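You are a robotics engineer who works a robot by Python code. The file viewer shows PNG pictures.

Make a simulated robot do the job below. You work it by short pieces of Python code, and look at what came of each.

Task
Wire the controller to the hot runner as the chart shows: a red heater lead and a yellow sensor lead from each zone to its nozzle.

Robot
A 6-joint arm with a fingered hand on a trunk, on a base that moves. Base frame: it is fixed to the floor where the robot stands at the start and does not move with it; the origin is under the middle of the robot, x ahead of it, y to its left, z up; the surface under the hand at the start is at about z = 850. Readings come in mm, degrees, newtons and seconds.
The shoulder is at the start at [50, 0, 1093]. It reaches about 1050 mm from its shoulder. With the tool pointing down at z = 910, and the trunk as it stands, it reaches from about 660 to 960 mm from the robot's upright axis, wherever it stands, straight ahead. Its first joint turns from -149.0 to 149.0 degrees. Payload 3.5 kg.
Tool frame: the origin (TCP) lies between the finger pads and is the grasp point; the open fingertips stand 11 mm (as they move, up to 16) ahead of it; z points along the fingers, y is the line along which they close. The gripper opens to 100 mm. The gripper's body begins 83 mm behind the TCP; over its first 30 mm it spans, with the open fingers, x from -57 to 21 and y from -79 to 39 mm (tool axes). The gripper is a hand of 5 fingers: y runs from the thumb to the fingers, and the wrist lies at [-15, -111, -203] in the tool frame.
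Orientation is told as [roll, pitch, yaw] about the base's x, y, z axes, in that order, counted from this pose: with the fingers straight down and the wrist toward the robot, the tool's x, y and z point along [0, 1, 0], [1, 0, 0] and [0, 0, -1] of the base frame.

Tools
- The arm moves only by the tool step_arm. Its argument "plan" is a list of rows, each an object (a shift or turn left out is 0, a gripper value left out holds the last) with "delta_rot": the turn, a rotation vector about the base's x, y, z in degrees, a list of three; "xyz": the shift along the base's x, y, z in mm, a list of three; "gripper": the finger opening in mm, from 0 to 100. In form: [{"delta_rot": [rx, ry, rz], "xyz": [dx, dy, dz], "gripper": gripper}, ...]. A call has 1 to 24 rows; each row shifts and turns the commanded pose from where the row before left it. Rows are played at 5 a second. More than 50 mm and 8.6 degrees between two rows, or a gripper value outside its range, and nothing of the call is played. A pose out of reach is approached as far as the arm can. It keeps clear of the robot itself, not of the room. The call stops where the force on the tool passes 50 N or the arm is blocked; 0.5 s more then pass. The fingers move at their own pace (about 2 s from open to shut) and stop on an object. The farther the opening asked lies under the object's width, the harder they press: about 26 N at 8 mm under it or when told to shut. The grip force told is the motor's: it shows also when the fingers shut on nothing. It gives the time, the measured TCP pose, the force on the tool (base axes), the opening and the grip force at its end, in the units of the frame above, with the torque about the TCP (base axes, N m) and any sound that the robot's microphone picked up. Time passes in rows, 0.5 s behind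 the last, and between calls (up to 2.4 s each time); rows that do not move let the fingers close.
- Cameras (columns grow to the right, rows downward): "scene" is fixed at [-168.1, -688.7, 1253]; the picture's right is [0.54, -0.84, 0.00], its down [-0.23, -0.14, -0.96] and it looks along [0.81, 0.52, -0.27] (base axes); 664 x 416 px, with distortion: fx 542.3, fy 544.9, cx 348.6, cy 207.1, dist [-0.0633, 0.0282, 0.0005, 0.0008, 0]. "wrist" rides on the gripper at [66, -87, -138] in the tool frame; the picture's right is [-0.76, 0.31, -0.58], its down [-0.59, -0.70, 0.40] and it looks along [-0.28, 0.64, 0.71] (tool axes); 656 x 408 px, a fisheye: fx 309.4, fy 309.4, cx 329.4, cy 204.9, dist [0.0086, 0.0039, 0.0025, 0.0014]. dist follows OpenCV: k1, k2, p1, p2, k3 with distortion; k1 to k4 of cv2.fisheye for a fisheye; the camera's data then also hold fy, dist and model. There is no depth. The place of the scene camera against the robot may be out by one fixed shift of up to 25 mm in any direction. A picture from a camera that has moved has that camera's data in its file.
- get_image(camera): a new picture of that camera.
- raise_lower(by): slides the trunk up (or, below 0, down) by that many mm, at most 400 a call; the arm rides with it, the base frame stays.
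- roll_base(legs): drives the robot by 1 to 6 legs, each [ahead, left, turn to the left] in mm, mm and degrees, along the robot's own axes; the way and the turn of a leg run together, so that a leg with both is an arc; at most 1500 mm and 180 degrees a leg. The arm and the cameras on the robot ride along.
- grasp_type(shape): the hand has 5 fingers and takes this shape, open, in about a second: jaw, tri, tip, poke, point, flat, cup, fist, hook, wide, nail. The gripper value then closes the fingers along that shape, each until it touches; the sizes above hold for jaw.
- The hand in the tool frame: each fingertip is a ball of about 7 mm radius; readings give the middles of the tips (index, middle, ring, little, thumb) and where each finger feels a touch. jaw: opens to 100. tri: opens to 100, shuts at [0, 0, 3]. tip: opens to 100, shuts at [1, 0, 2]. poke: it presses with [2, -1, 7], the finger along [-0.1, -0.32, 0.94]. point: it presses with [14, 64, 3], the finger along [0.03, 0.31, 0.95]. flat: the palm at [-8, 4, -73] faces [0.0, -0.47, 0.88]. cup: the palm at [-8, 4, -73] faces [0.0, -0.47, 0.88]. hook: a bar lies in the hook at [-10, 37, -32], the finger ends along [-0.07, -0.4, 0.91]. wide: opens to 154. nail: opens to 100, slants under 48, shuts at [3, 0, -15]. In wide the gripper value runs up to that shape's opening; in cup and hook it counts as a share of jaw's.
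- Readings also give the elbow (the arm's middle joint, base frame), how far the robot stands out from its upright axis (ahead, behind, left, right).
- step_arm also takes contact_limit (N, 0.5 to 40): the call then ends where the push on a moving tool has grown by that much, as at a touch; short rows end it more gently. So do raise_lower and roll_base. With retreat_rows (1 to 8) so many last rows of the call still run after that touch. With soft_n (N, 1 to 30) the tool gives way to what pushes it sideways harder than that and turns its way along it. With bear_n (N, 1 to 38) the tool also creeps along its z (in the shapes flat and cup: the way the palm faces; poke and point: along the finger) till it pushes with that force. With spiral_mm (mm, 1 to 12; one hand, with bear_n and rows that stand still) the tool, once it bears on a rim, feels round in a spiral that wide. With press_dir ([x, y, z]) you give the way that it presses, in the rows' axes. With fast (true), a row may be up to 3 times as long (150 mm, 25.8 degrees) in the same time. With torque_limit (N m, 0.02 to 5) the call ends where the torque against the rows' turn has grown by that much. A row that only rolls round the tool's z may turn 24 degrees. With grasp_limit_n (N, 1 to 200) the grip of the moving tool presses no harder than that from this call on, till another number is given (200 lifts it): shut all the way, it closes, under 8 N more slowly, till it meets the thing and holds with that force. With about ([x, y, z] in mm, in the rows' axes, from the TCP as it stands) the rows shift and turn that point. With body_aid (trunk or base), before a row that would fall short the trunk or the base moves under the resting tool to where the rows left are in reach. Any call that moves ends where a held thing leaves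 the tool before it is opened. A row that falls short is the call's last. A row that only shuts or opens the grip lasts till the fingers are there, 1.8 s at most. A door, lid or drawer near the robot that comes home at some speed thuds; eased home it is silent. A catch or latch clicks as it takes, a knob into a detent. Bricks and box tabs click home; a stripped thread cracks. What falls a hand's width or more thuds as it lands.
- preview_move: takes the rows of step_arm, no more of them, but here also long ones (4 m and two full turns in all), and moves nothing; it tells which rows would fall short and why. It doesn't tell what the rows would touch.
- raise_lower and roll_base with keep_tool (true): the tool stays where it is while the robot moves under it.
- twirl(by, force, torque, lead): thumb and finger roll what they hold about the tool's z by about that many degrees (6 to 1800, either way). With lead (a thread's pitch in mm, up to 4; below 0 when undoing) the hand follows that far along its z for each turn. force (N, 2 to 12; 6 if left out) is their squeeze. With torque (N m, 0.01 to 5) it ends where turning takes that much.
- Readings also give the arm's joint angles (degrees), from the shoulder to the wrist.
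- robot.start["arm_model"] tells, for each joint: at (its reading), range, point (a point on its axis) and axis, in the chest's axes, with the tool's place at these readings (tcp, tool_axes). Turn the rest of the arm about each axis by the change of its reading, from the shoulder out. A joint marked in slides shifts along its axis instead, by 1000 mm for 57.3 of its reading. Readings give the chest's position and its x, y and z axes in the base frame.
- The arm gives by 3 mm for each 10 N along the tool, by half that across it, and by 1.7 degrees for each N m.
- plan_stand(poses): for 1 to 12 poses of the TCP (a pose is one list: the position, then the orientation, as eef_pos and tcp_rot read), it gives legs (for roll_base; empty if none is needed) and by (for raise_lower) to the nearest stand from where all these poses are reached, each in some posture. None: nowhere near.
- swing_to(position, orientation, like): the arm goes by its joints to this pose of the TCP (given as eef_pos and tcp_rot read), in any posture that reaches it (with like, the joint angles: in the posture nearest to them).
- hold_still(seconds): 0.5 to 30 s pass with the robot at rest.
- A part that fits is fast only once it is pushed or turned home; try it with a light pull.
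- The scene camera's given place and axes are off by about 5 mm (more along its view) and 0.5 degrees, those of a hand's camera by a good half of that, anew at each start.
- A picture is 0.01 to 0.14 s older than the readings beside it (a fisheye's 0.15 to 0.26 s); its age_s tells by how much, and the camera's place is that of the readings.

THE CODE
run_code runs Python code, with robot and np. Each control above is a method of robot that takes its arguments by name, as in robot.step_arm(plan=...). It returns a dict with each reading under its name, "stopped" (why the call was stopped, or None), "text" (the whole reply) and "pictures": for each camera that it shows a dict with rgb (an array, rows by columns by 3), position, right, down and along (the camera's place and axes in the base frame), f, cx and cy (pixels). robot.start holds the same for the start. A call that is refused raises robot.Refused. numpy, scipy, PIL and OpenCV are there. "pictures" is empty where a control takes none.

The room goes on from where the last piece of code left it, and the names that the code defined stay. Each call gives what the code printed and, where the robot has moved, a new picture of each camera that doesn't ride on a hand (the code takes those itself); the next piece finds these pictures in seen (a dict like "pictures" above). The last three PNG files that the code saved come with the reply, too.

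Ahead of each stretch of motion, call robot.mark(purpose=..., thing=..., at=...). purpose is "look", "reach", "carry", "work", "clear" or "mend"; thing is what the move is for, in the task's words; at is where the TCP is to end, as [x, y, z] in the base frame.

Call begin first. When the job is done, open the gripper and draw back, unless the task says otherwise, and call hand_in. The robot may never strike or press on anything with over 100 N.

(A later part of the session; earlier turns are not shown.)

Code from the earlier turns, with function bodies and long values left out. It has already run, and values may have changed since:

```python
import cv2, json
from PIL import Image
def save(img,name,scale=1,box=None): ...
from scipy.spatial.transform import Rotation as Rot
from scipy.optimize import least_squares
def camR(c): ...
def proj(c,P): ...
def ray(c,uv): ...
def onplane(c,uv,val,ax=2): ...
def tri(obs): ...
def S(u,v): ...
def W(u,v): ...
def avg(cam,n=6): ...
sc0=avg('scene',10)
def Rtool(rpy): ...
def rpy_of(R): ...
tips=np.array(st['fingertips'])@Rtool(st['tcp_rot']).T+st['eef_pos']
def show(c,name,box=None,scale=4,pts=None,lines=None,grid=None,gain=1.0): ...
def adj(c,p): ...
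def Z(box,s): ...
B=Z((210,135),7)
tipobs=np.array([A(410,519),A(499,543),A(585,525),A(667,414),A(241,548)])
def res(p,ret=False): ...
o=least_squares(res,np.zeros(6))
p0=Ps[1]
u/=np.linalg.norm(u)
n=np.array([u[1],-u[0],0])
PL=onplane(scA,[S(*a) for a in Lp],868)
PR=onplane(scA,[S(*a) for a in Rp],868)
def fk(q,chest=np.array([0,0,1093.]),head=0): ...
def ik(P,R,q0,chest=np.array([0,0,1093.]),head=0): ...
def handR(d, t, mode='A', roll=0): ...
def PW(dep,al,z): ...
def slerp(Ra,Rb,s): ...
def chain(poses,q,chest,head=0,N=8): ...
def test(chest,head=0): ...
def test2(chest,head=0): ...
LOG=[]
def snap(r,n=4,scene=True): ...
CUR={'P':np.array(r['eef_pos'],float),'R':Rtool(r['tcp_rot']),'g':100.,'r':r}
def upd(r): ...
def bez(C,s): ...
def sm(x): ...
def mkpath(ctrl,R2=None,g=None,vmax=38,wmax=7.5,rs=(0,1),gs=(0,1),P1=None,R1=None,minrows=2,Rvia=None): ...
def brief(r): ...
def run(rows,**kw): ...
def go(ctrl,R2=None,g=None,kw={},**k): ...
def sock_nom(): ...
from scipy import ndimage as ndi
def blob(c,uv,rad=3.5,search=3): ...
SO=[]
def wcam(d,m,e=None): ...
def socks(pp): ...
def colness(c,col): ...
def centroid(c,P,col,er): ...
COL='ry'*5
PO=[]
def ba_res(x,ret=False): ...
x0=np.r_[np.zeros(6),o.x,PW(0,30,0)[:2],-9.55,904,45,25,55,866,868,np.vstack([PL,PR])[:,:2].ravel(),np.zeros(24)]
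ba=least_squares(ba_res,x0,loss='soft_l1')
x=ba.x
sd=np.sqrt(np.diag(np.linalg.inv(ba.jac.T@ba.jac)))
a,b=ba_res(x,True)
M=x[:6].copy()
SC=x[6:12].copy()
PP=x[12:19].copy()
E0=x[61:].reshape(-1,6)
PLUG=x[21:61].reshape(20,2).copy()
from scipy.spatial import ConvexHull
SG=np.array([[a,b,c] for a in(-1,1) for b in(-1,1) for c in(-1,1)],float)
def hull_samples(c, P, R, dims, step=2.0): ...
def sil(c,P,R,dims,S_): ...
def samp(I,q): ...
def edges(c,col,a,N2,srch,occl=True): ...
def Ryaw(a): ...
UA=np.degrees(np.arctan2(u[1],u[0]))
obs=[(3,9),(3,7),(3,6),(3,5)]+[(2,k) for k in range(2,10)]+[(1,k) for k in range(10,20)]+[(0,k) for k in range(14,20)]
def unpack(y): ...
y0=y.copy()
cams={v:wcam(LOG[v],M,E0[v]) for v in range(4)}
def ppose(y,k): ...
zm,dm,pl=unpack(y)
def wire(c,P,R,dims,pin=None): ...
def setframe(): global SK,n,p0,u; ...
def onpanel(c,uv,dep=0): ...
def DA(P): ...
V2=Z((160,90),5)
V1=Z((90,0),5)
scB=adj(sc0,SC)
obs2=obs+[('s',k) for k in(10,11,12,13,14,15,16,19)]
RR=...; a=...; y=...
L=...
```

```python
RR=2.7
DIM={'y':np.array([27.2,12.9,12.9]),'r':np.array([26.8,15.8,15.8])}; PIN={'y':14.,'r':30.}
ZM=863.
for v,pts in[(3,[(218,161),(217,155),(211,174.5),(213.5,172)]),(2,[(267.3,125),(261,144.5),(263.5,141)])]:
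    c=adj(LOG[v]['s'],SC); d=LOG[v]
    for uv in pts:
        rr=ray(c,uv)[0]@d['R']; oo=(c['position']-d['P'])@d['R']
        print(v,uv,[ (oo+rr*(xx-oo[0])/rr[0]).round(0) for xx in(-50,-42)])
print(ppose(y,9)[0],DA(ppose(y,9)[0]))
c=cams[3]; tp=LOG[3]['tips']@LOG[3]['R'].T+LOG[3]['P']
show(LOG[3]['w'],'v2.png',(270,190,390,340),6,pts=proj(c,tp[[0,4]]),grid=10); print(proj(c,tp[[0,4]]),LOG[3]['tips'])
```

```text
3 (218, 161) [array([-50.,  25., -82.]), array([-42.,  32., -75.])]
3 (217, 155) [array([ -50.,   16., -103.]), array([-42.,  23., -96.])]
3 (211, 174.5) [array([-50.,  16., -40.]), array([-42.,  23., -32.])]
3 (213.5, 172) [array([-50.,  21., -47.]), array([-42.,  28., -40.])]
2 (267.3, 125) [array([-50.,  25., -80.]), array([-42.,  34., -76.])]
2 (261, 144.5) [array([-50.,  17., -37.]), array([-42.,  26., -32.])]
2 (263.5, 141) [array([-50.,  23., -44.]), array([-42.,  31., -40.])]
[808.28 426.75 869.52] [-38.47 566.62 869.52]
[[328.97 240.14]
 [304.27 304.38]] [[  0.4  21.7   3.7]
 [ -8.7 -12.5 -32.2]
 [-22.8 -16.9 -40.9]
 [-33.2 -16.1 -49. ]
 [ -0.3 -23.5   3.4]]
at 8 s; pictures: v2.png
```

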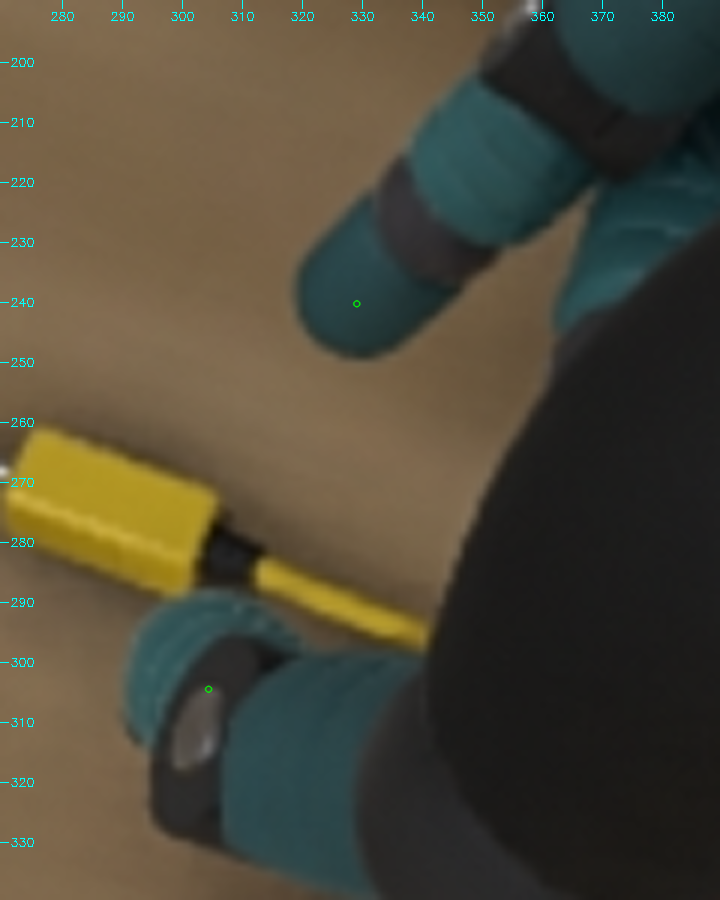

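```python
TM=np.array([0,-0.3,3.3])  # middle between the tips in the tool frame
def grasp_pose(Pc,d,col,mode='A',t=30,back=2.0,roll=0,dz=0):
    d=np.array([d[0],d[1],0]); d/=np.linalg.norm(d); R=handR(d,t,mode,roll)
    B_=np.array([Pc[0],Pc[1],ZM+8.7+dz])-d*back
    return B_-R@TM,R
Pc,Rp_,_=ppose(y,9)
G,RG_=grasp_pose(Pc,Rp_[:,0],'y')
r=go([G+[0,0,50],G+[0,0,16]],RG_,24,vmax=25)
print(G)
d=snap(r,scene=False)
def fitplug(views,P,R,col,flat=True,srchs=(6,3,2,1.2),prior=None,extra=None):
    dd=DIM[col]
    def pose(z):
        if flat: return P+[z[0],z[1],0],Ryaw(z[2])@R
        return P+z[:3],Rot.from_rotvec(np.radians(z[3:6])).as_matrix()@R
    z=np.zeros(3 if flat else 6)
    for srch in srchs:
        D=[]
        for c in views:
            S_=hull_samples(c,*pose(z),dd,1.5); a,N2=sil(c,*pose(z),dd,S_); e,ok=edges(c,col,a,N2,srch); D.append((c,S_[ok],e[ok]))
        def f(z):
            r=[z/20]
            if prior: r.append(prior(*pose(z)))
            for c,S_,e in D:
                if len(e): a,N2=sil(c,*pose(z),dd,S_); r.append(((a-e)*N2).sum(1)/0.4)
            return np.concatenate(r)
        s=least_squares(f,z,loss='cauchy' if srch<3 else 'soft_l1',max_nfev=20); z=s.x
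    return *pose(z),D,s
c=wcam(d,M); Pf,Rf,D,s=fitplug([c],Pc,Rp_,'y'); print(DA(Pf),s.x,np.std(s.fun),len(s.fun))
q=proj(c,Pf)[0]
show(c,'v2.png',(q[0]-70,q[1]-60,q[0]+70,q[1]+60),7,lines=wire(c,Pf,Rf,DIM['y'],14),pts=D[0][2]); print(r['fingertips'])
```

```text
t 9.6 stop None P [810.5 424.7 891.3] dep/al -35.9 565.0 rot [30.0, 0.0, -10.0] F [0.4, -0.3, 0.1] w 20.7 gf 0.1 q [-5.1, 87.4, 0.0, 14.6, 19.3, -44.3, 16.7]
  >> joints allow a turn about the tool's z of: [60.0, -70.0]
[807.96 423.1  874.56]
[-36.67 565.44 869.52] [ 1.58 -1.46  0.7 ] 0.8596178767741035 38
[[0.3, 19.1, 4.1], [-8.7, -12.5, -32.2], [-24.0, -17.5, -40.0], [-33.4, -16.5, -49.3], [-0.3, -20.2, 3.0]]
at 10 s; pictures: scene, v2.png
```

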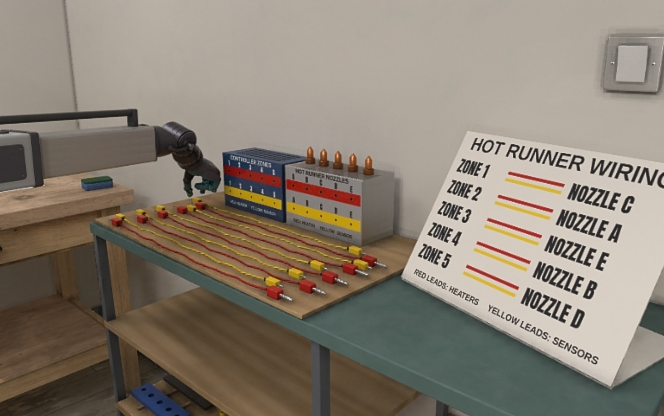

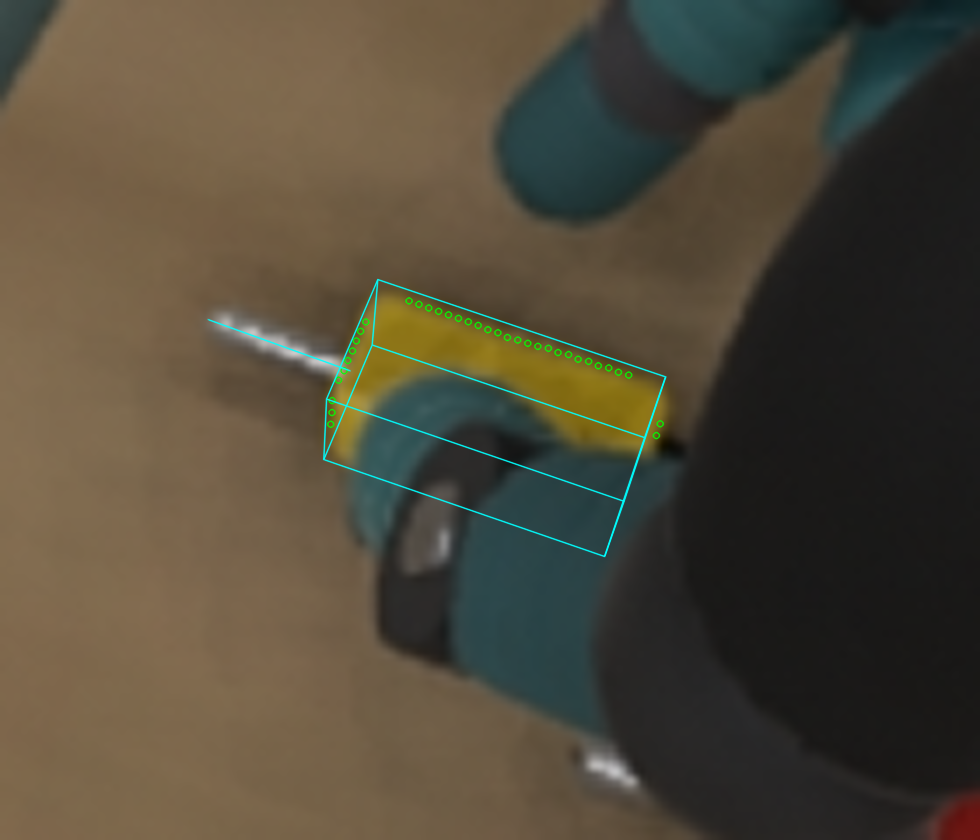

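```python
for i in range(3):
    w=robot.get_image(camera='wrist'); c=w['pictures']['wrist']; print(c['position'],c['along'],c['age_s'],w['taken'])
print(d['w']['position'],d['w']['along'],(d['w']['position']-d['P'])@d['R'])
print(r['text'])
print(robot.preview_move(plan=[{'xyz':[0,0,0]}])['text'])
print(d['tips']@d['R'].T+d['P'])
print([k for k in dir(robot) if not k.startswith('_')])
```

```text
[ 723.1  426.9 1044.9] [ 0.65 -0.   -0.76] 0.221 
[ 723.1  426.9 1044.9] [ 0.65 -0.   -0.76] 0.221 
[ 723.1  426.9 1044.9] [ 0.65 -0.   -0.76] 0.221 
[ 723.1  426.9 1044.9] [ 0.65 -0.   -0.76] [  65.53  -86.45 -139.53]
t: 9.6
eef_pos: [810.5, 424.7, 891.3]
tcp_rot: [30.0, 0.0, -10.0]
force: [0.4, -0.3, 0.1]
moment: [0.02, 0.02, -0.01]
grip_width: 20.7
grasp_force: 0.1
shape: tip
fingertips: [[0.3, 19.1, 4.1], [-8.7, -12.5, -32.2], [-24.0, -17.5, -40.0], [-33.4, -16.5, -49.3], [-0.3, -20.2, 3.0]]
joint angles: [-5.1, 87.4, 0.0, 14.6, 19.3, -44.3, 16.7]
elbow: [583.0, 322.0, 1063.1]
joints allow a turn about the tool's z of: [60.0, -70.0]
trunk travel left (down, up): [-588.0, 122.0]
robot x, y, heading: [-99.0, 264.1, -0.7]
stands out: [949.0, 344.0, 310.0, 310.0]
chest position: [-102.4, 266.3, 1093.2]
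chest axes: [[1.0, -0.0029, 0.0002], [0.0029, 1.0, -0.0008], [-0.0002, 0.0008, 1.0]]
every row is in reach
fingertips at the last pose, as now bent (base frame): [[829.0, 421.0, 887.0], [794.0, 401.0, 914.0], [786.0, 385.0, 913.0], [784.0, 372.0, 916.0], [790.0, 427.0, 888.0]]
[[829.71 423.66 887.9 ]
 [794.09 403.6  914.84]
 [786.18 387.57 913.94]
 [784.95 374.8  917.3 ]
 [790.82 429.43 888.55]]
['Refused', 'start']
at 10 s; pictures: scene
```

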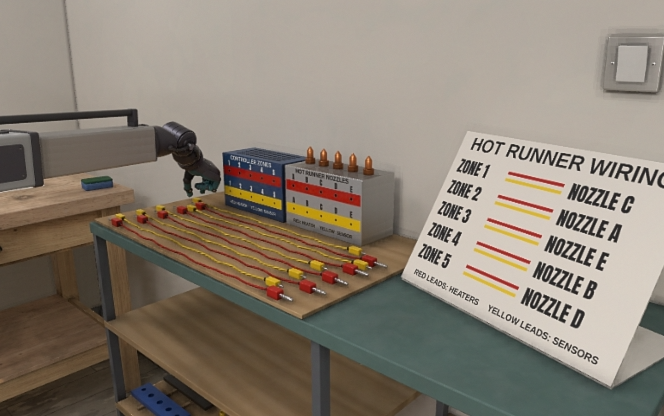

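```python
w2=avg('wrist',4); cc=wcam({'w':w2},M); Pf2,Rf2,D,s=fitplug([cc],Pc,Rp_,'y'); print(DA(Pf2),s.x)
r=robot.hold_still(seconds=0.5); upd(r); brief(r)
d=snap(r,scene=False); print(d['w']['position'],(d['w']['position']-d['P'])@d['R'])
cc=wcam(d,M); Pf2,Rf2,D,s=fitplug([cc],Pc,Rp_,'y'); print(DA(Pf2),s.x)
print(robot.preview_move(plan=[{'xyz':[0,0,0]}])['text'])
```

```text
[-36.65 565.43 869.52] [ 1.59 -1.47  0.65]
t 10.1 stop None P [810.6 424.6 891.5] dep/al -35.8 564.9 rot [30.0, 0.0, -10.0] F [-0.8, 0.0, 0.6] w 22.2 gf 0.1 q [-5.1, 87.4, 0.0, 14.7, 19.2, -44.3, 16.7]
  >> mean force: [0.09, 0.19, 0.16]
[ 723.3  426.8 1045.1] [  65.55  -86.36 -139.52]
[-37.08 565.22 869.52] [ 1.13 -1.61  0.67]
every row is in reach
fingertips at the last pose, as now bent (base frame): [[829.0, 421.0, 887.0], [794.0, 401.0, 914.0], [786.0, 385.0, 913.0], [784.0, 372.0, 916.0], [790.0, 427.0, 888.0]]
at 10 s; pictures: scene
```

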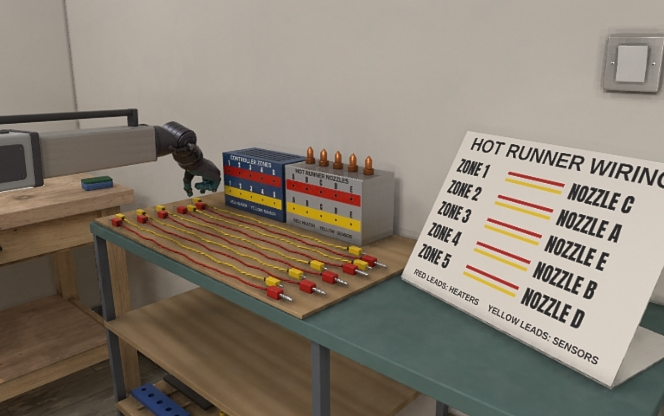

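```python
G,RG_=grasp_pose(Pf2,Rf2[:,0],'y'); dl=G-CUR['P']; print(G,dl)
rows=[{'xyz':[dl[0],dl[1],-5]},{'xyz':[0,0,-5]},{'xyz':[0,0,-4]}]+[{'xyz':[0,0,-1.5]}]*5
r=run(rows,contact_limit=2.0); print(r['text'])
d=snap(r,scene=False); c=wcam(d,M); Pf,Rf,D,s=fitplug([c],Pf2,Rf2,'y'); print(DA(Pf),s.x,np.std(s.fun),len(s.fun))
q=proj(c,Pf)[0]
show(c,'v2.png',(q[0]-70,q[1]-60,q[0]+70,q[1]+60),6,lines=wire(c,Pf,Rf,DIM['y'],14),pts=D[0][2]); print(DA(d['tips']@d['R'].T+d['P']))
```

```text
[809.14 421.48 874.56] [ -1.46  -3.12 -16.94]
t 12.4 stop stopped in row 8: the force on the tool changed by as much as was asked; the commanded pose now lies on the row's line, as far along as the tool got P [807.6 420.6 871.8] dep/al -38.1 560.4 rot [30.0, 0.0, -10.0] F [0.3, -0.8, 0.1] w 22.7 gf 0.0 q [-4.8, 85.9, 0.0, 14.6, 20.1, -43.0, 15.6]
  >> touch: [-, -, -, -, [-5.3, -20.3, 11.9]]
  >> joints allow a turn about the tool's z of: [60.0, -70.0]
  >> stopped in row 8: the force on the tool changed by as much as was asked; the commanded pose now lies on the row's line, as far along as the tool got
t: 12.4
eef_pos: [807.6, 420.6, 871.8]
tcp_rot: [30.0, 0.0, -10.0]
force: [0.3, -0.8, 0.1]
moment: [0.01, 0.02, 0.01]
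grip_width: 22.7
grasp_force: 0.0
shape: tip
fingertips: [[0.3, 19.1, 4.1], [-8.7, -12.5, -32.2], [-24.0, -17.5, -40.0], [-33.4, -16.5, -49.3], [-0.3, -20.2, 3.0]]
touch: [-, -, -, -, [-5.3, -20.3, 11.9]]
joint angles: [-4.8, 85.9, 0.0, 14.6, 20.1, -43.0, 15.6]
elbow: [580.0, 315.7, 1049.1]
joints allow a turn about the tool's z of: [60.0, -70.0]
trunk travel left (down, up): [-588.0, 122.0]
robot x, y, heading: [-99.0, 264.1, -0.7]
stands out: [947.0, 344.0, 310.0, 310.0]
chest position: [-102.5, 266.2, 1093.2]
chest axes: [[1.0, -0.0029, 0.0003], [0.0029, 1.0, -0.0008], [-0.0003, 0.0008, 1.0]]
stopped in row 8: the force on the tool changed by as much as was asked; the commanded pose now lies on the row's line, as far along as the tool got
[-39.11 565.57 869.52] [-1.94  0.68 -0.09] 0.6602407489055179 66
[[-19.   562.59 868.4 ]
 [-50.82 536.91 895.34]
 [-55.96 519.81 894.44]
 [-55.06 507.01 897.8 ]
 [-58.31 561.85 869.05]]
at 12 s; pictures: scene, v2.png
```

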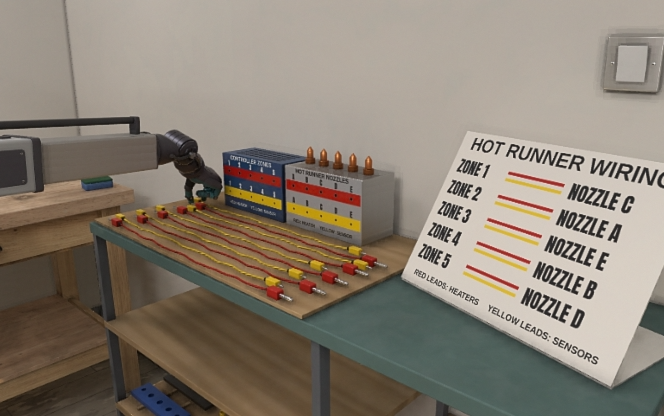

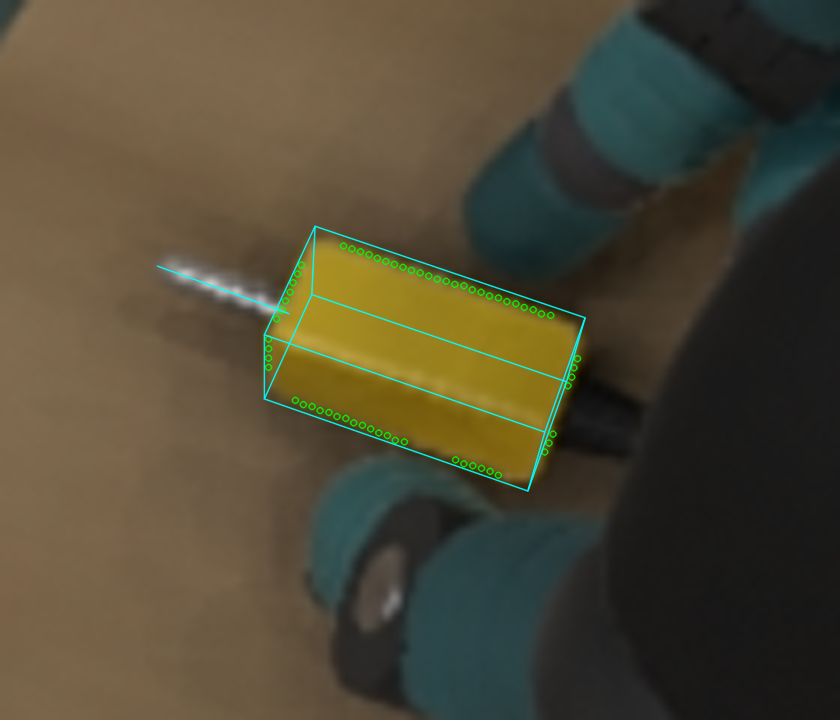

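```python
def fit_tip(c,ctr,r0,angs):
    # circle fit to the teal fingertip outline
    I=c['rgb'].astype(float); T=I[...,1]-I[...,0]; pts=[]
    for a in np.radians(angs):
        dv=np.array([np.cos(a),np.sin(a)]); t=np.arange(r0-6,r0+6,.25); v=samp(T,ctr+t[:,None]*dv); vi=v[:6].mean();vo=v[-6:].mean()
        pts.append(ctr+dv*(t[0]+(np.clip((v-vo)/(vi-vo),0,1).sum()-.5)*.25))
    pts=np.array(pts); s=least_squares(lambda z:np.linalg.norm(pts-z[:2],axis=1)-z[2],np.r_[ctr,r0],loss='soft_l1',f_scale=.3); return s.x
TO=[]
for v,an in[(1,np.arange(70,230,8)),(3,np.arange(50,210,8)),(5,np.arange(50,210,8))]:
    d=LOG[v]; c=wcam(d,M); tp=d['tips']@d['R'].T+d['P']; q=proj(c,tp[0])[0]; z=fit_tip(c,q,10.5,an); z=fit_tip(c,z[:2],z[2],an)
    print(v,q,z,z[2]/309.4*np.linalg.norm(tp[0]-c['position'])); TO.append((v,0,z[:2]))
for v,an in[(3,np.arange(160,300,8)),(6,np.arange(160,280,8))]:
    d=LOG[v]; c=wcam(d,M); tp=d['tips']@d['R'].T+d['P']; q=proj(c,tp[4])[0]; z=fit_tip(c,q,15,an); z=fit_tip(c,z[:2],z[2],an)
    print(v,q,z,z[2]/309.4*np.linalg.norm(tp[4]-c['position']))
for d in LOG: print((d['w']['position']-d['P'])@d['R'])
# plug edges
EO=[]
for v,k in obs+[(5,9),(6,9)]:
    c=wcam(LOG[v],M,E0[v] if v<4 else None); P_,R_,_=ppose(y,k)
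    P_,R_,D,s=fitplug([c],P_,R_,COL[k%10],srchs=(3,2,1)); EO.append((v,k,D[0][1],D[0][2]))
pl0=unpack(y)[2].copy()
def ba2(x,ret=False):
    m=x[:6];s=x[6:12];pp=x[12:19];zm=x[19];dm={'y':x[[20,21,21]],'r':x[[22,23,23]]};pl=x[24:84].reshape(20,3);E=x[84:].reshape(-1,6)
    cams={(v,'w'):wcam(LOG[v],m,E[v]) for v in range(len(E))}; cams[(0,'s')]=adj(sc0,s)
    SK=socks(pp); r=[m[:3]/[2.5,2.5,4],m[3:]/0.3,s[:3]/12,s[3:]/0.4,E[:,:3].ravel()/0.6,E[:,3:].ravel()/0.07,(pl-pl0).ravel()/30,[(zm-858.8)/ZS]]
    r+=[(proj(cams[(v,c)],SK[k])[0]-uv)/sg*2 for v,c,k,uv,sg in SO]
    for v,k,S_,e in EO:
        dd=dm[COL[k%10]]; a,N2=sil(cams[(v,'w')],np.r_[pl[k,:2],zm+dd[2]/2],Ryaw(pl[k,2]),dd,S_); r.append(((a-e)*N2).sum(1)/0.5)
    for v,i,uv in TO: r.append((proj(wcam(LOG[v],m),LOG[v]['R']@LOG[v]['tips'][i]+LOG[v]['P'])[0]-uv)/1.5)
    r.append((proj(cams[(0,'s')],tips)-tipobs).ravel()/0.7)
    return np.concatenate([np.ravel(y) for y in r])
x0=np.r_[M,SC,PP,863,27.2,12.9,26.8,15.8,pl0.ravel(),np.zeros(6*7)]
for ZS in(30,0.7):
    ba=least_squares(ba2,x0,loss='soft_l1',max_nfev=12); x=ba.x; sd=np.sqrt(np.diag(np.linalg.inv(ba.jac.T@ba.jac)))
    print(ba.cost,'m',x[:6],sd[:6]);print('s',x[6:12]);print('pp',x[12:24],sd[12:24]);print(x[84:].reshape(-1,6))
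```

```text
1 [344.73 198.46] [347.9  196.87   9.61] 6.548481245616907
3 [328.31 239.69] [329.59 238.15  10.73] 6.6462113285249815
5 [325.2  242.85] [327.84 242.    10.81] 6.683294255807602
3 [303.54 303.84] [305.79 303.64  15.65] 8.6246355929532
6 [304.3  297.57] [307.7  298.55  16.8 ] 9.275952456151808
[  64.95  -86.99 -137.4 ]
[  65.39  -87.79 -138.95]
[  66.19  -87.32 -138.8 ]
[  66.02  -85.89 -138.44]
[  65.53  -86.45 -139.53]
[  65.55  -86.36 -139.52]
[  64.51  -86.21 -138.27]
166.02056191617964 m [ 1.16 -1.85 -1.44  0.1  -0.1  -0.26] [0.81 0.85 1.49 0.12 0.09 0.08]
s [ -3.08 -10.3   -4.3   -0.25  -0.07   0.42]
pp [ 757.4  -108.75   -9.49  905.99   45.16   25.01   54.92  863.     27.19   12.91   26.79   15.69] [1.18 0.71 0.09 1.16 0.11 0.22 0.16 1.67 0.18 0.07 0.23 0.1 ]
[[ 0.   -0.01  0.   -0.04 -0.01 -0.01]
 [-0.02 -0.03  0.03 -0.07 -0.03  0.03]
 [-0.02 -0.08  0.04 -0.22 -0.01 -0.13]
 [ 0.03  0.01 -0.    0.03 -0.07  0.01]
 [-0.   -0.   -0.    0.   -0.   -0.  ]
 [-0.08  0.08 -0.04  0.23  0.26  0.1 ]
 [ 0.07  0.05  0.03  0.11 -0.2   0.05]]
174.9935639748654 m [ 1.15 -1.85 -1.43  0.1  -0.1  -0.26] [0.81 0.85 1.49 0.12 0.09 0.08]
s [ -3.08 -10.29  -4.3   -0.26  -0.07   0.42]
pp [ 757.4  -108.76   -9.49  906.     45.16   25.01   54.93  863.     27.18   12.91   26.79   15.7 ] [1.18 0.71 0.09 1.16 0.11 0.22 0.17 1.66 0.18 0.07 0.23 0.1 ]
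[[ 0.   -0.    0.   -0.04 -0.01 -0.01]
 [-0.01 -0.03  0.03 -0.06 -0.03  0.03]
 [-0.02 -0.08  0.03 -0.22 -0.01 -0.12]
 [ 0.03  0.01 -0.    0.03 -0.07  0.01]
 [ 0.   -0.    0.   -0.   -0.    0.  ]
 [-0.08  0.08 -0.04  0.21  0.26  0.1 ]
 [ 0.07  0.05  0.03  0.11 -0.2   0.05]]
at 12 s; pictures: none, as the robot has not moved
```

```python
def gn(f,x,it=6,eps=1e-3,c=2.0):
    x=x.copy()
    for k in range(it):
        r=f(x); J=np.stack([(f(x+eps*e)-r)/eps for e in np.eye(len(x))],1); w=1/np.sqrt(1+(r/c)**2)
        H=J.T@(J*w[:,None]); x-=np.linalg.solve(H,J.T@(w*r))
    return x,np.sqrt(np.diag(np.linalg.inv(H))),f(x)
for ZS in(30,0.7):
    x,sd,rr=gn(ba2,x0,4)
    print((rr**2).sum(),len(rr),'m',x[:6],sd[:6]);print('s',x[6:12]);print('pp',x[12:24],sd[12:24]);print(x[84:].reshape(-1,6))
```

```text
218.6366013580418 1068 m [ 0.32 -0.72 -2.11  0.19 -0.12 -0.23] [0.54 0.61 1.28 0.1  0.07 0.06]
s [ -9.65 -12.07  -5.45  -0.27  -0.17   0.38]
pp [ 757.35 -107.43   -9.53  904.5    45.35   25.01   55.18  866.87   26.98   12.65   26.64   15.33] [0.91 0.52 0.07 0.92 0.09 0.14 0.13 1.38 0.13 0.06 0.16 0.08]
[[-0.23  0.66  0.57  0.12  0.02  0.02]
 [ 0.01  0.05  0.21 -0.01 -0.04  0.02]
 [ 0.33  0.08  0.21 -0.07  0.   -0.03]
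 [-0.27 -0.61  0.34 -0.03  0.01  0.  ]
 [ 0.    0.    0.    0.    0.    0.  ]
 [-0.76  0.28 -1.05  0.01  0.04  0.  ]
 [ 1.04 -0.28 -0.65 -0.01 -0.02 -0.01]]
251.03609970063792 1068 m [ 0.17 -0.54  1.7   0.13 -0.13 -0.23] [0.53 0.6  1.   0.1  0.07 0.06]
s [-13.03  -9.38  -4.78  -0.37  -0.13   0.13]
pp [ 758.19 -107.91   -9.53  902.77   45.17   24.98   55.12  861.61   27.23   12.75   26.78   15.44] [0.89 0.51 0.07 0.85 0.08 0.14 0.13 0.85 0.12 0.05 0.16 0.08]
[[-0.12  0.51  0.54  0.1   0.01  0.02]
 [ 0.06  0.57  0.11  0.01 -0.02  0.05]
 [-0.15 -0.69  0.8  -0.09  0.02 -0.04]
 [-0.08 -0.46  0.05 -0.03  0.01 -0.01]
 [ 0.    0.    0.    0.    0.    0.  ]
 [-0.72  0.55 -1.14  0.02  0.04  0.01]
 [ 1.12 -0.05 -1.1  -0.   -0.02 -0.  ]]
at 12 s; pictures: none, as the robot has not moved
```

```python
xa,_,_=(x,0,0)
ZS=30; xb,_,_=gn(ba2,x0,3)
a=show(LOG[0]['w'],None,(175,165,215,205),10,grid=5);b=show(LOG[1]['w'],None,(298,206,338,246),10,grid=5)
c_=show(LOG[0]['w'],None,(5,334,45,374),10,grid=5);d_=show(LOG[1]['w'],None,(182,368,222,408),10,grid=5);e_=show(sc0,None,(282,298,322,338),10,grid=5)
f_=show(LOG[1]['w'],None,(222,192,262,232),10,grid=5)
Image.fromarray(np.vstack([np.hstack([a,b,f_]),np.hstack([c_,d_,e_])])).save('v2.png')
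```

```text
at 12 s; pictures: v2.png
```

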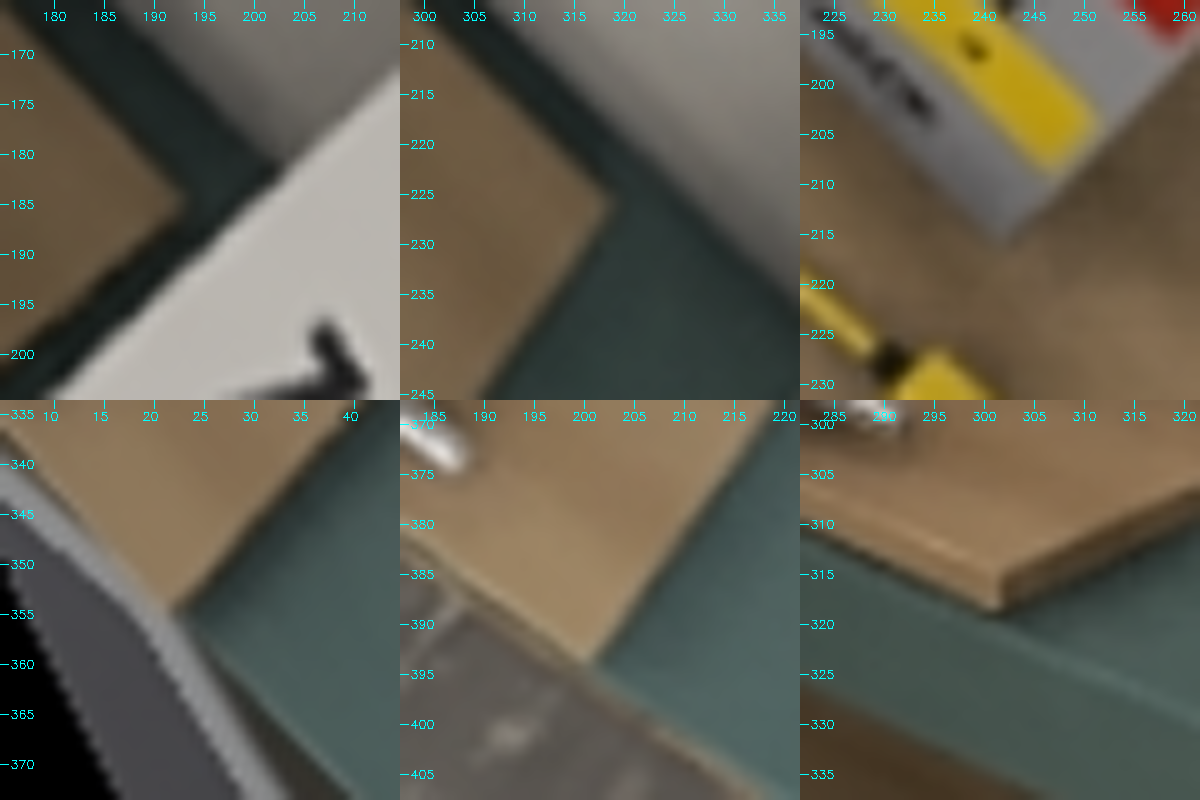

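```python
for xx in(xb,xa):
    E=xx[84:].reshape(-1,6); c0=wcam(LOG[0],xx[:6],E[0]);c1=wcam(LOG[1],xx[:6],E[1]);cs=adj(sc0,xx[6:12])
    print(tri([(c0,(193.7,185)),(c1,(319.3,226))]))
    print(tri([(c0,(21.3,355)),(c1,(200.3,394)),(cs,(301.5,315.3))]),tri([(c1,(200.3,394)),(cs,(301.5,315.3))]))
    print(tri([(c1,(242,216)),(cs,B(1064,777)),(c0,W(199,335))]))
    for k in(10,12,14,16,19): 
        ob=[({(0,'w'):c0,(1,'w'):c1,(0,'s'):cs}[(v,c)],uv) for v,c,kk,uv,sg in PO if kk==k]; print(k,tri(ob))
```

```text
(array([ 844.46, -288.94,  864.88]), [array([ 0. , -0.2]), array([-0.1,  0.2])])
(array([ 432.82, -221.26,  858.51]), [array([1. , 0.1]), array([ 0.1, -0. ]), array([-1. , -0.2])]) (array([ 433.31, -221.96,  857.71]), [array([ 0.5, -0.1]), array([-0.5,  0.2])])
(array([ 753.23, -135.09,  862.85]), [array([-0.1, -0.3]), array([-1.1, -0.3]), array([1.3, 0.8])])
10 (array([ 460.43, -143.48,  868.89]), [array([-0.2,  0. ]), array([0.2, 0.1])])
12 (array([ 510.66, -173.6 ,  869.93]), [array([1.1, 0.2]), array([-0.8,  0.2]), array([-0.3, -0.5])])
14 (array([ 565.08, -182.45,  869.75]), [array([1. , 0.5]), array([-0.8, -0.1]), array([-0.2, -0.5])])
16 (array([ 619.46, -191.49,  869.59]), [array([0.8, 0.5]), array([-0.7, -0.1]), array([-0.1, -0.4])])
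19 (array([ 711.04, -145.16,  867.99]), [array([0.8, 0.5]), array([-0.6, -0.1]), array([-0.2, -0.4])])
(array([ 848.01, -290.44,  859.25]), [array([ 0. , -0.2]), array([-0. ,  0.2])])
(array([ 434.37, -221.5 ,  855.98]), [array([ 0.1, -0.1]), array([-0.1,  0.1]), array([0., 0.])]) (array([ 434.5 , -221.51,  855.84]), [array([-0.1,  0. ]), array([0.1, 0.1])])
(array([ 754.89, -136.01,  860.3 ]), [array([ 0.1, -0.3]), array([-0.8, -0.1]), array([0.7, 0.6])])
10 (array([ 461.59, -143.23,  867.12]), [array([-0.8,  0.1]), array([ 0.7, -0. ])])
12 (array([ 512.27, -173.99,  867.44]), [array([ 0.2, -0. ]), array([-0.8,  0.2]), array([ 0.6, -0.2])])
14 (array([ 566.72, -182.95,  867.29]), [array([0.1, 0.3]), array([-0.8, -0. ]), array([ 0.5, -0.2])])
16 (array([ 621.11, -192.11,  867.15]), [array([0. , 0.2]), array([-0.6, -0.1]), array([ 0.4, -0.2])])
19 (array([ 712.7 , -145.98,  865.48]), [array([0.2, 0.3]), array([-0.4, -0.1]), array([ 0.2, -0.2])])
at 12 s; pictures: none, as the robot has not moved
```

```python
CO=[[(0,'w',(193.7,185)),(1,'w',(319.3,226))],[(0,'w',(21.3,355)),(1,'w',(200.3,394)),(0,'s',(301.5,315.3))]]
def ba3(x):
    r=[ba2(x[:-4])]; E=x[84:-4].reshape(-1,6)
    for k,ob in enumerate(CO):
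        P=np.r_[x[-4:].reshape(2,2)[k],x[19]]
        for v,c,uv in ob: r.append((proj(wcam(LOG[v],x[:6],E[v]) if c=='w' else adj(sc0,x[6:12]),P)[0]-uv)/0.3)
    return np.concatenate(r)
ZS=0.3; x,sd,rr=gn(ba3,np.r_[xa,848,-290,434,-221],4)
print((rr**2).sum(),len(rr),'m',x[:6],sd[:6]);print('s',x[6:12]);print('pp',x[12:24],sd[12:24]);print(x[84:-4].reshape(-1,6))
M=x[:6].copy();SC=x[6:12].copy();PP=x[12:19].copy();PLG=x[24:84].reshape(20,3).copy();ZM=858.8;setframe()
print(DA(np.r_[PLG[9,:2],ZM+6.4]),DA(LOG[6]['tips']@LOG[6]['R'].T+LOG[6]['P'])[[0,4]])
robot.mark(purpose='reach',thing='yellow sensor lead, left plug',at=(CUR['P']+[0,0,.5]).tolist())
r=run([{'xyz':[0,0,0.5],'gripper':0}]+[{'gripper':0}]); print(r['fingertips'],r.get('touch'))
d=snap(r,scene=False); c=wcam(d,M)
P9=np.r_[PLG[9,:2],ZM+6.4]; Pf,Rf,D,s=fitplug([c],P9,Ryaw(PLG[9,2]),'y'); print(DA(Pf),s.x,np.std(s.fun),len(s.fun))
q=proj(c,Pf)[0]
show(c,'v2.png',(q[0]-70,q[1]-60,q[0]+70,q[1]+60),6,lines=wire(c,Pf,Rf,DIM['y'],14),pts=D[0][2]); print(DA(d['tips']@d['R'].T+d['P']))
```

```text
284.91205026148344 1078 m [ 0.44 -0.59  2.73  0.07 -0.11 -0.25] [0.52 0.59 0.79 0.09 0.07 0.06]
s [-7.64 -8.26 -1.99 -0.34  0.08  0.18]
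pp [ 757.6  -108.57   -9.51  903.83   44.96   24.94   54.92  859.11   27.43   12.84   26.91   15.53] [0.84 0.5  0.07 0.58 0.06 0.14 0.11 0.31 0.11 0.05 0.16 0.08]
[[ 0.02  0.29  0.59  0.06 -0.   -0.01]
 [ 0.1   0.66  0.25  0.01 -0.02  0.06]
 [-0.61 -1.9   1.47 -0.1   0.02 -0.04]
 [ 0.09 -0.38 -0.09 -0.02  0.   -0.01]
 [ 0.    0.    0.    0.    0.    0.  ]
 [-0.63  0.71 -1.22  0.03  0.04  0.01]
 [ 1.27  0.07 -1.48  0.   -0.02 -0.  ]]
[-37.24 566.25 865.2 ] [[-18.95 562.31 868.4 ]
 [-58.26 561.58 869.05]]
t 14.3 stop None P [808.6 418.7 873. ] dep/al -36.8 558.5 rot [30.0, 0.0, -10.0] F [0.3, -0.2, -0.3] w 5.7 gf 25.7 q [-4.8, 85.9, 0.0, 14.6, 20.1, -43.1, 15.6]
  >> touch: [[0.6, 8.8, 2.7], -, -, -, [1.0, -3.5, 2.0]]
  >> joints allow a turn about the tool's z of: [60.0, -70.0]
[[2.7, 13.0, 3.0], [-8.4, -14.1, -38.3], [-23.2, -19.0, -48.8], [-31.1, -19.0, -59.3], [0.5, -8.7, 1.8]] [[0.6, 8.8, 2.7], None, None, None, [1.0, -3.5, 2.0]]
[-34.31 566.63 865.2 ] [ 2.95 -0.11  2.93] 0.8575895864844183 33
[[-23.74 562.18 871.75]
 [-51.1  532.15 901.97]
 [-56.16 514.13 903.66]
 [-56.26 502.04 908.81]
 [-45.46 559.86 871.69]]
at 14 s; pictures: scene, v2.png
```

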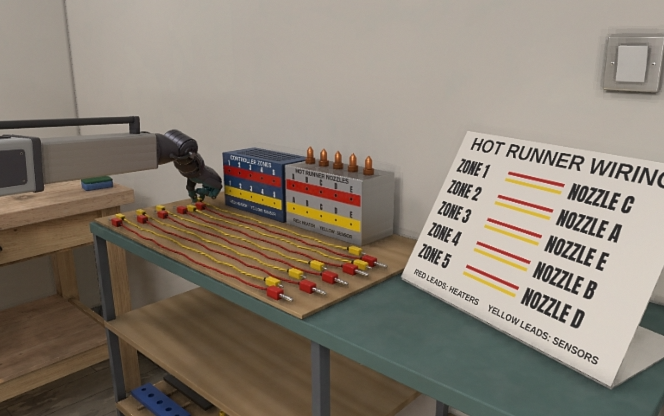

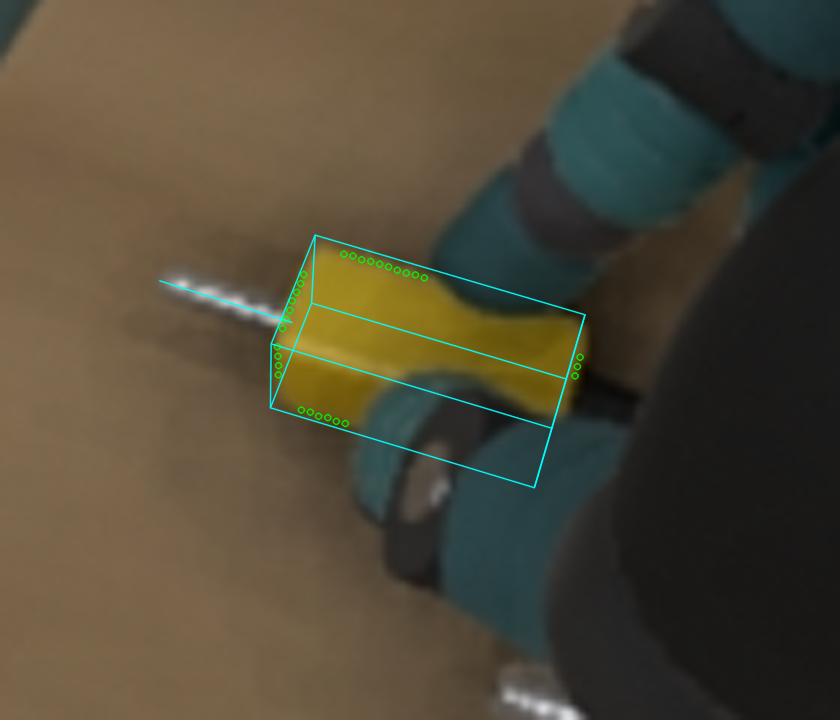

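```python
robot.mark(purpose='carry',thing='yellow sensor lead, left plug to zone 1',at=(SK[10]-n*17+[0,0,6]).tolist())
tgt=PW(-62,535,915)
r=go([CUR['P']+[0,0,30],tgt],handR(Ryaw(-25)@u,30),vmax=18,wmax=6,rs=(0.35,1)); print(r['fingertips'])
d=snap(r,n=6); c=wcam(d,M); cs=adj(d['s'],SC)
Ph=LOG[-2]['R'].T@(Pf-LOG[-2]['P']); Rh=LOG[-2]['R'].T@Rf; print(Ph)
Pw=d['R']@Ph+d['P'];Rw=d['R']@Rh
q=proj(c,Pw)[0]; a=show(c,None,(q[0]-55,q[1]-50,q[0]+55,q[1]+50),6,lines=wire(c,Pw,Rw,DIM['y'],14))
q=proj(cs,Pw)[0].round(); b=show(cs,None,(q[0]-25,q[1]-25,q[0]+25,q[1]+25),12,lines=wire(cs,Pw,Rw,DIM['y'],14),pts=proj(cs,d['tips']@d['R'].T+d['P']))
Image.fromarray(np.hstack([a,b])).save('v2.png')
```

```text
t 16.2 stop None P [780.6 401.7 913.9] dep/al -61.6 537.1 rot [30.0, 0.1, -34.5] F [0.6, 1.2, -0.8] w 5.8 gf 25.7 q [-8.8, 89.2, 0.0, 11.7, -9.9, -43.9, 57.8]
  >> touch: [[1.2, 9.4, 2.5], -, -, -, [0.0, -3.6, 1.9]]
  >> joints allow a turn about the tool's z of: [80.0, -130.0]
[[1.1, 13.4, 3.5], [-7.7, -15.9, -48.5], [-23.1, -18.6, -55.1], [-31.9, -16.5, -63.6], [0.5, -8.7, 1.8]]
[ 3.2   2.39 10.85]
at 16 s; pictures: scene, v2.png
```

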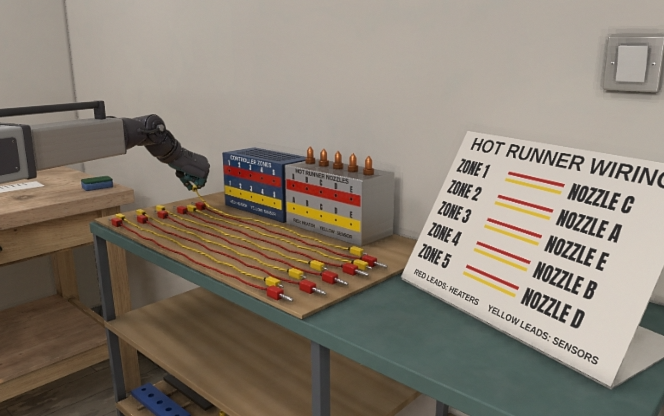

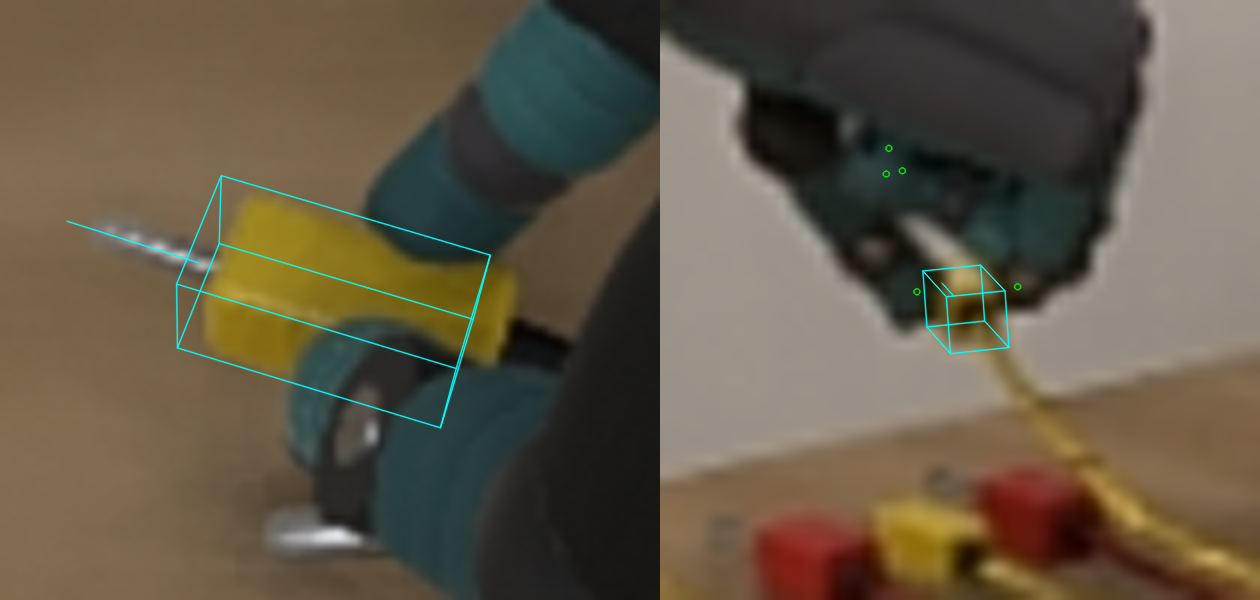

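```python
q=proj(c,Pw)[0]; a=show(c,None,(q[0]-55,q[1]-50,q[0]+55,q[1]+50),6,grid=10,gain=1.3)
q=proj(cs,Pw)[0].round(); b=show(cs,None,(q[0]-15,q[1]-15,q[0]+15,q[1]+15),20,grid=5,gain=1.8)
Image.fromarray(np.hstack([a,b])).save('v2.png')
show(cs,'v1.png',(150,150,400,280),5,gain=1.2)
print(r['moment'])
```

```text
[-0.02, -0.01, -0.01]
at 16 s; pictures: v2.png, v1.png
```

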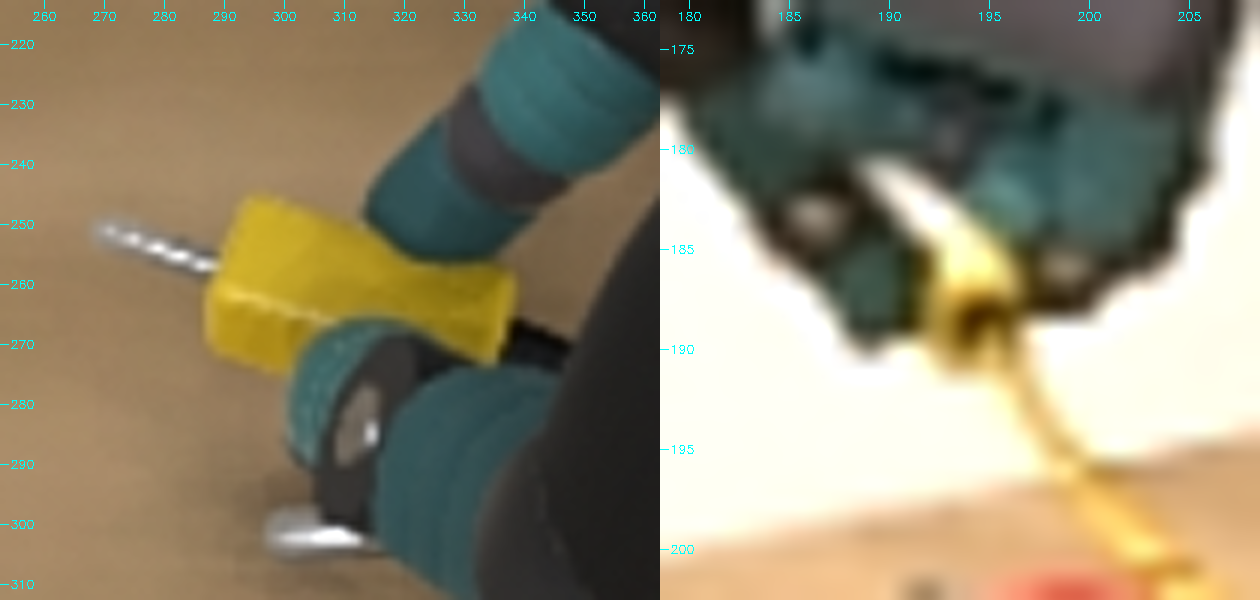

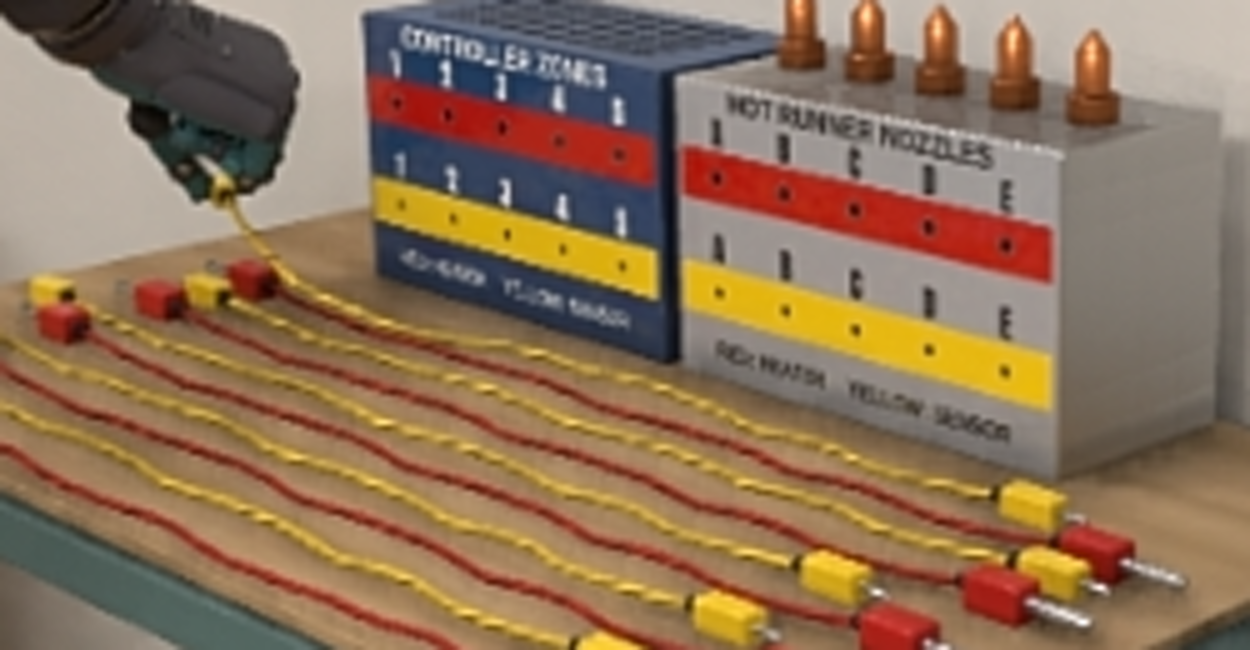

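```python
def pin_prior(d,obs_,col,wy=0.5,wn=6):
    tp=d['tips'][[0,4]]; mid=d['R']@(tp.mean(0)+[0,0.3,0])+d['P']; ln=d['R']@(tp[0]-tp[1]); ln/=np.linalg.norm(ln)
    def pr(P,R):
        r=[[(P-mid)@R[:,1]/wy],np.degrees(np.cross(R[:,1],ln))/wn]
        for c,uv,sg in obs_: r.append((proj(c,P+R[:,0]*(DIM[col][0]/2+PIN[col]))[0]-uv)/sg)
        return np.concatenate(r)
    return pr
def rep(d,P,R):
    print('plug in tool',d['R'].T@(P-d['P']),'pitch up',np.degrees(np.arcsin(R[2,0])).round(1),'yaw vs n',np.degrees(np.arctan2(R[:,0]@u,R[:,0]@n)).round(1),'roll',np.degrees(np.arcsin(R[2,1])).round(1))
for wy,wn in((0.5,6),(5,30)):
    Pf6,Rf6,D,s=fitplug([c],Pw,Rw,'y',flat=False,prior=pin_prior(d,[(c,(267.8,250.6),0.5)],'y',wy,wn)); rep(d,Pf6,Rf6); print(s.cost,len(s.fun),np.sqrt(np.diag(np.linalg.inv(s.jac.T@s.jac))))
q=proj(c,Pw)[0]; a=show(c,None,(q[0]-55,q[1]-50,q[0]+55,q[1]+50),6,lines=wire(c,Pf6,Rf6,DIM['y'],14),pts=D[0][2])
q=proj(cs,Pw)[0].round(); b=show(cs,None,(q[0]-15,q[1]-15,q[0]+15,q[1]+15),20,lines=wire(cs,Pf6,Rf6,DIM['y'],14),gain=1.2)
Image.fromarray(np.hstack([a,b])).save('v2.png')
```

```text
plug in tool [ 2.27 -0.04  5.36] pitch up -1.5 yaw vs n 66.7 roll -0.9
3.935453536542074 42 [0.47 0.18 0.86 2.04 2.53 1.2 ]
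plug in tool [ 2.31 -0.15  5.21] pitch up -1.3 yaw vs n 66.8 roll -1.3
2.3261284508223805 42 [0.47 0.18 0.87 2.18 2.7  1.33]
at 16 s; pictures: v2.png
```

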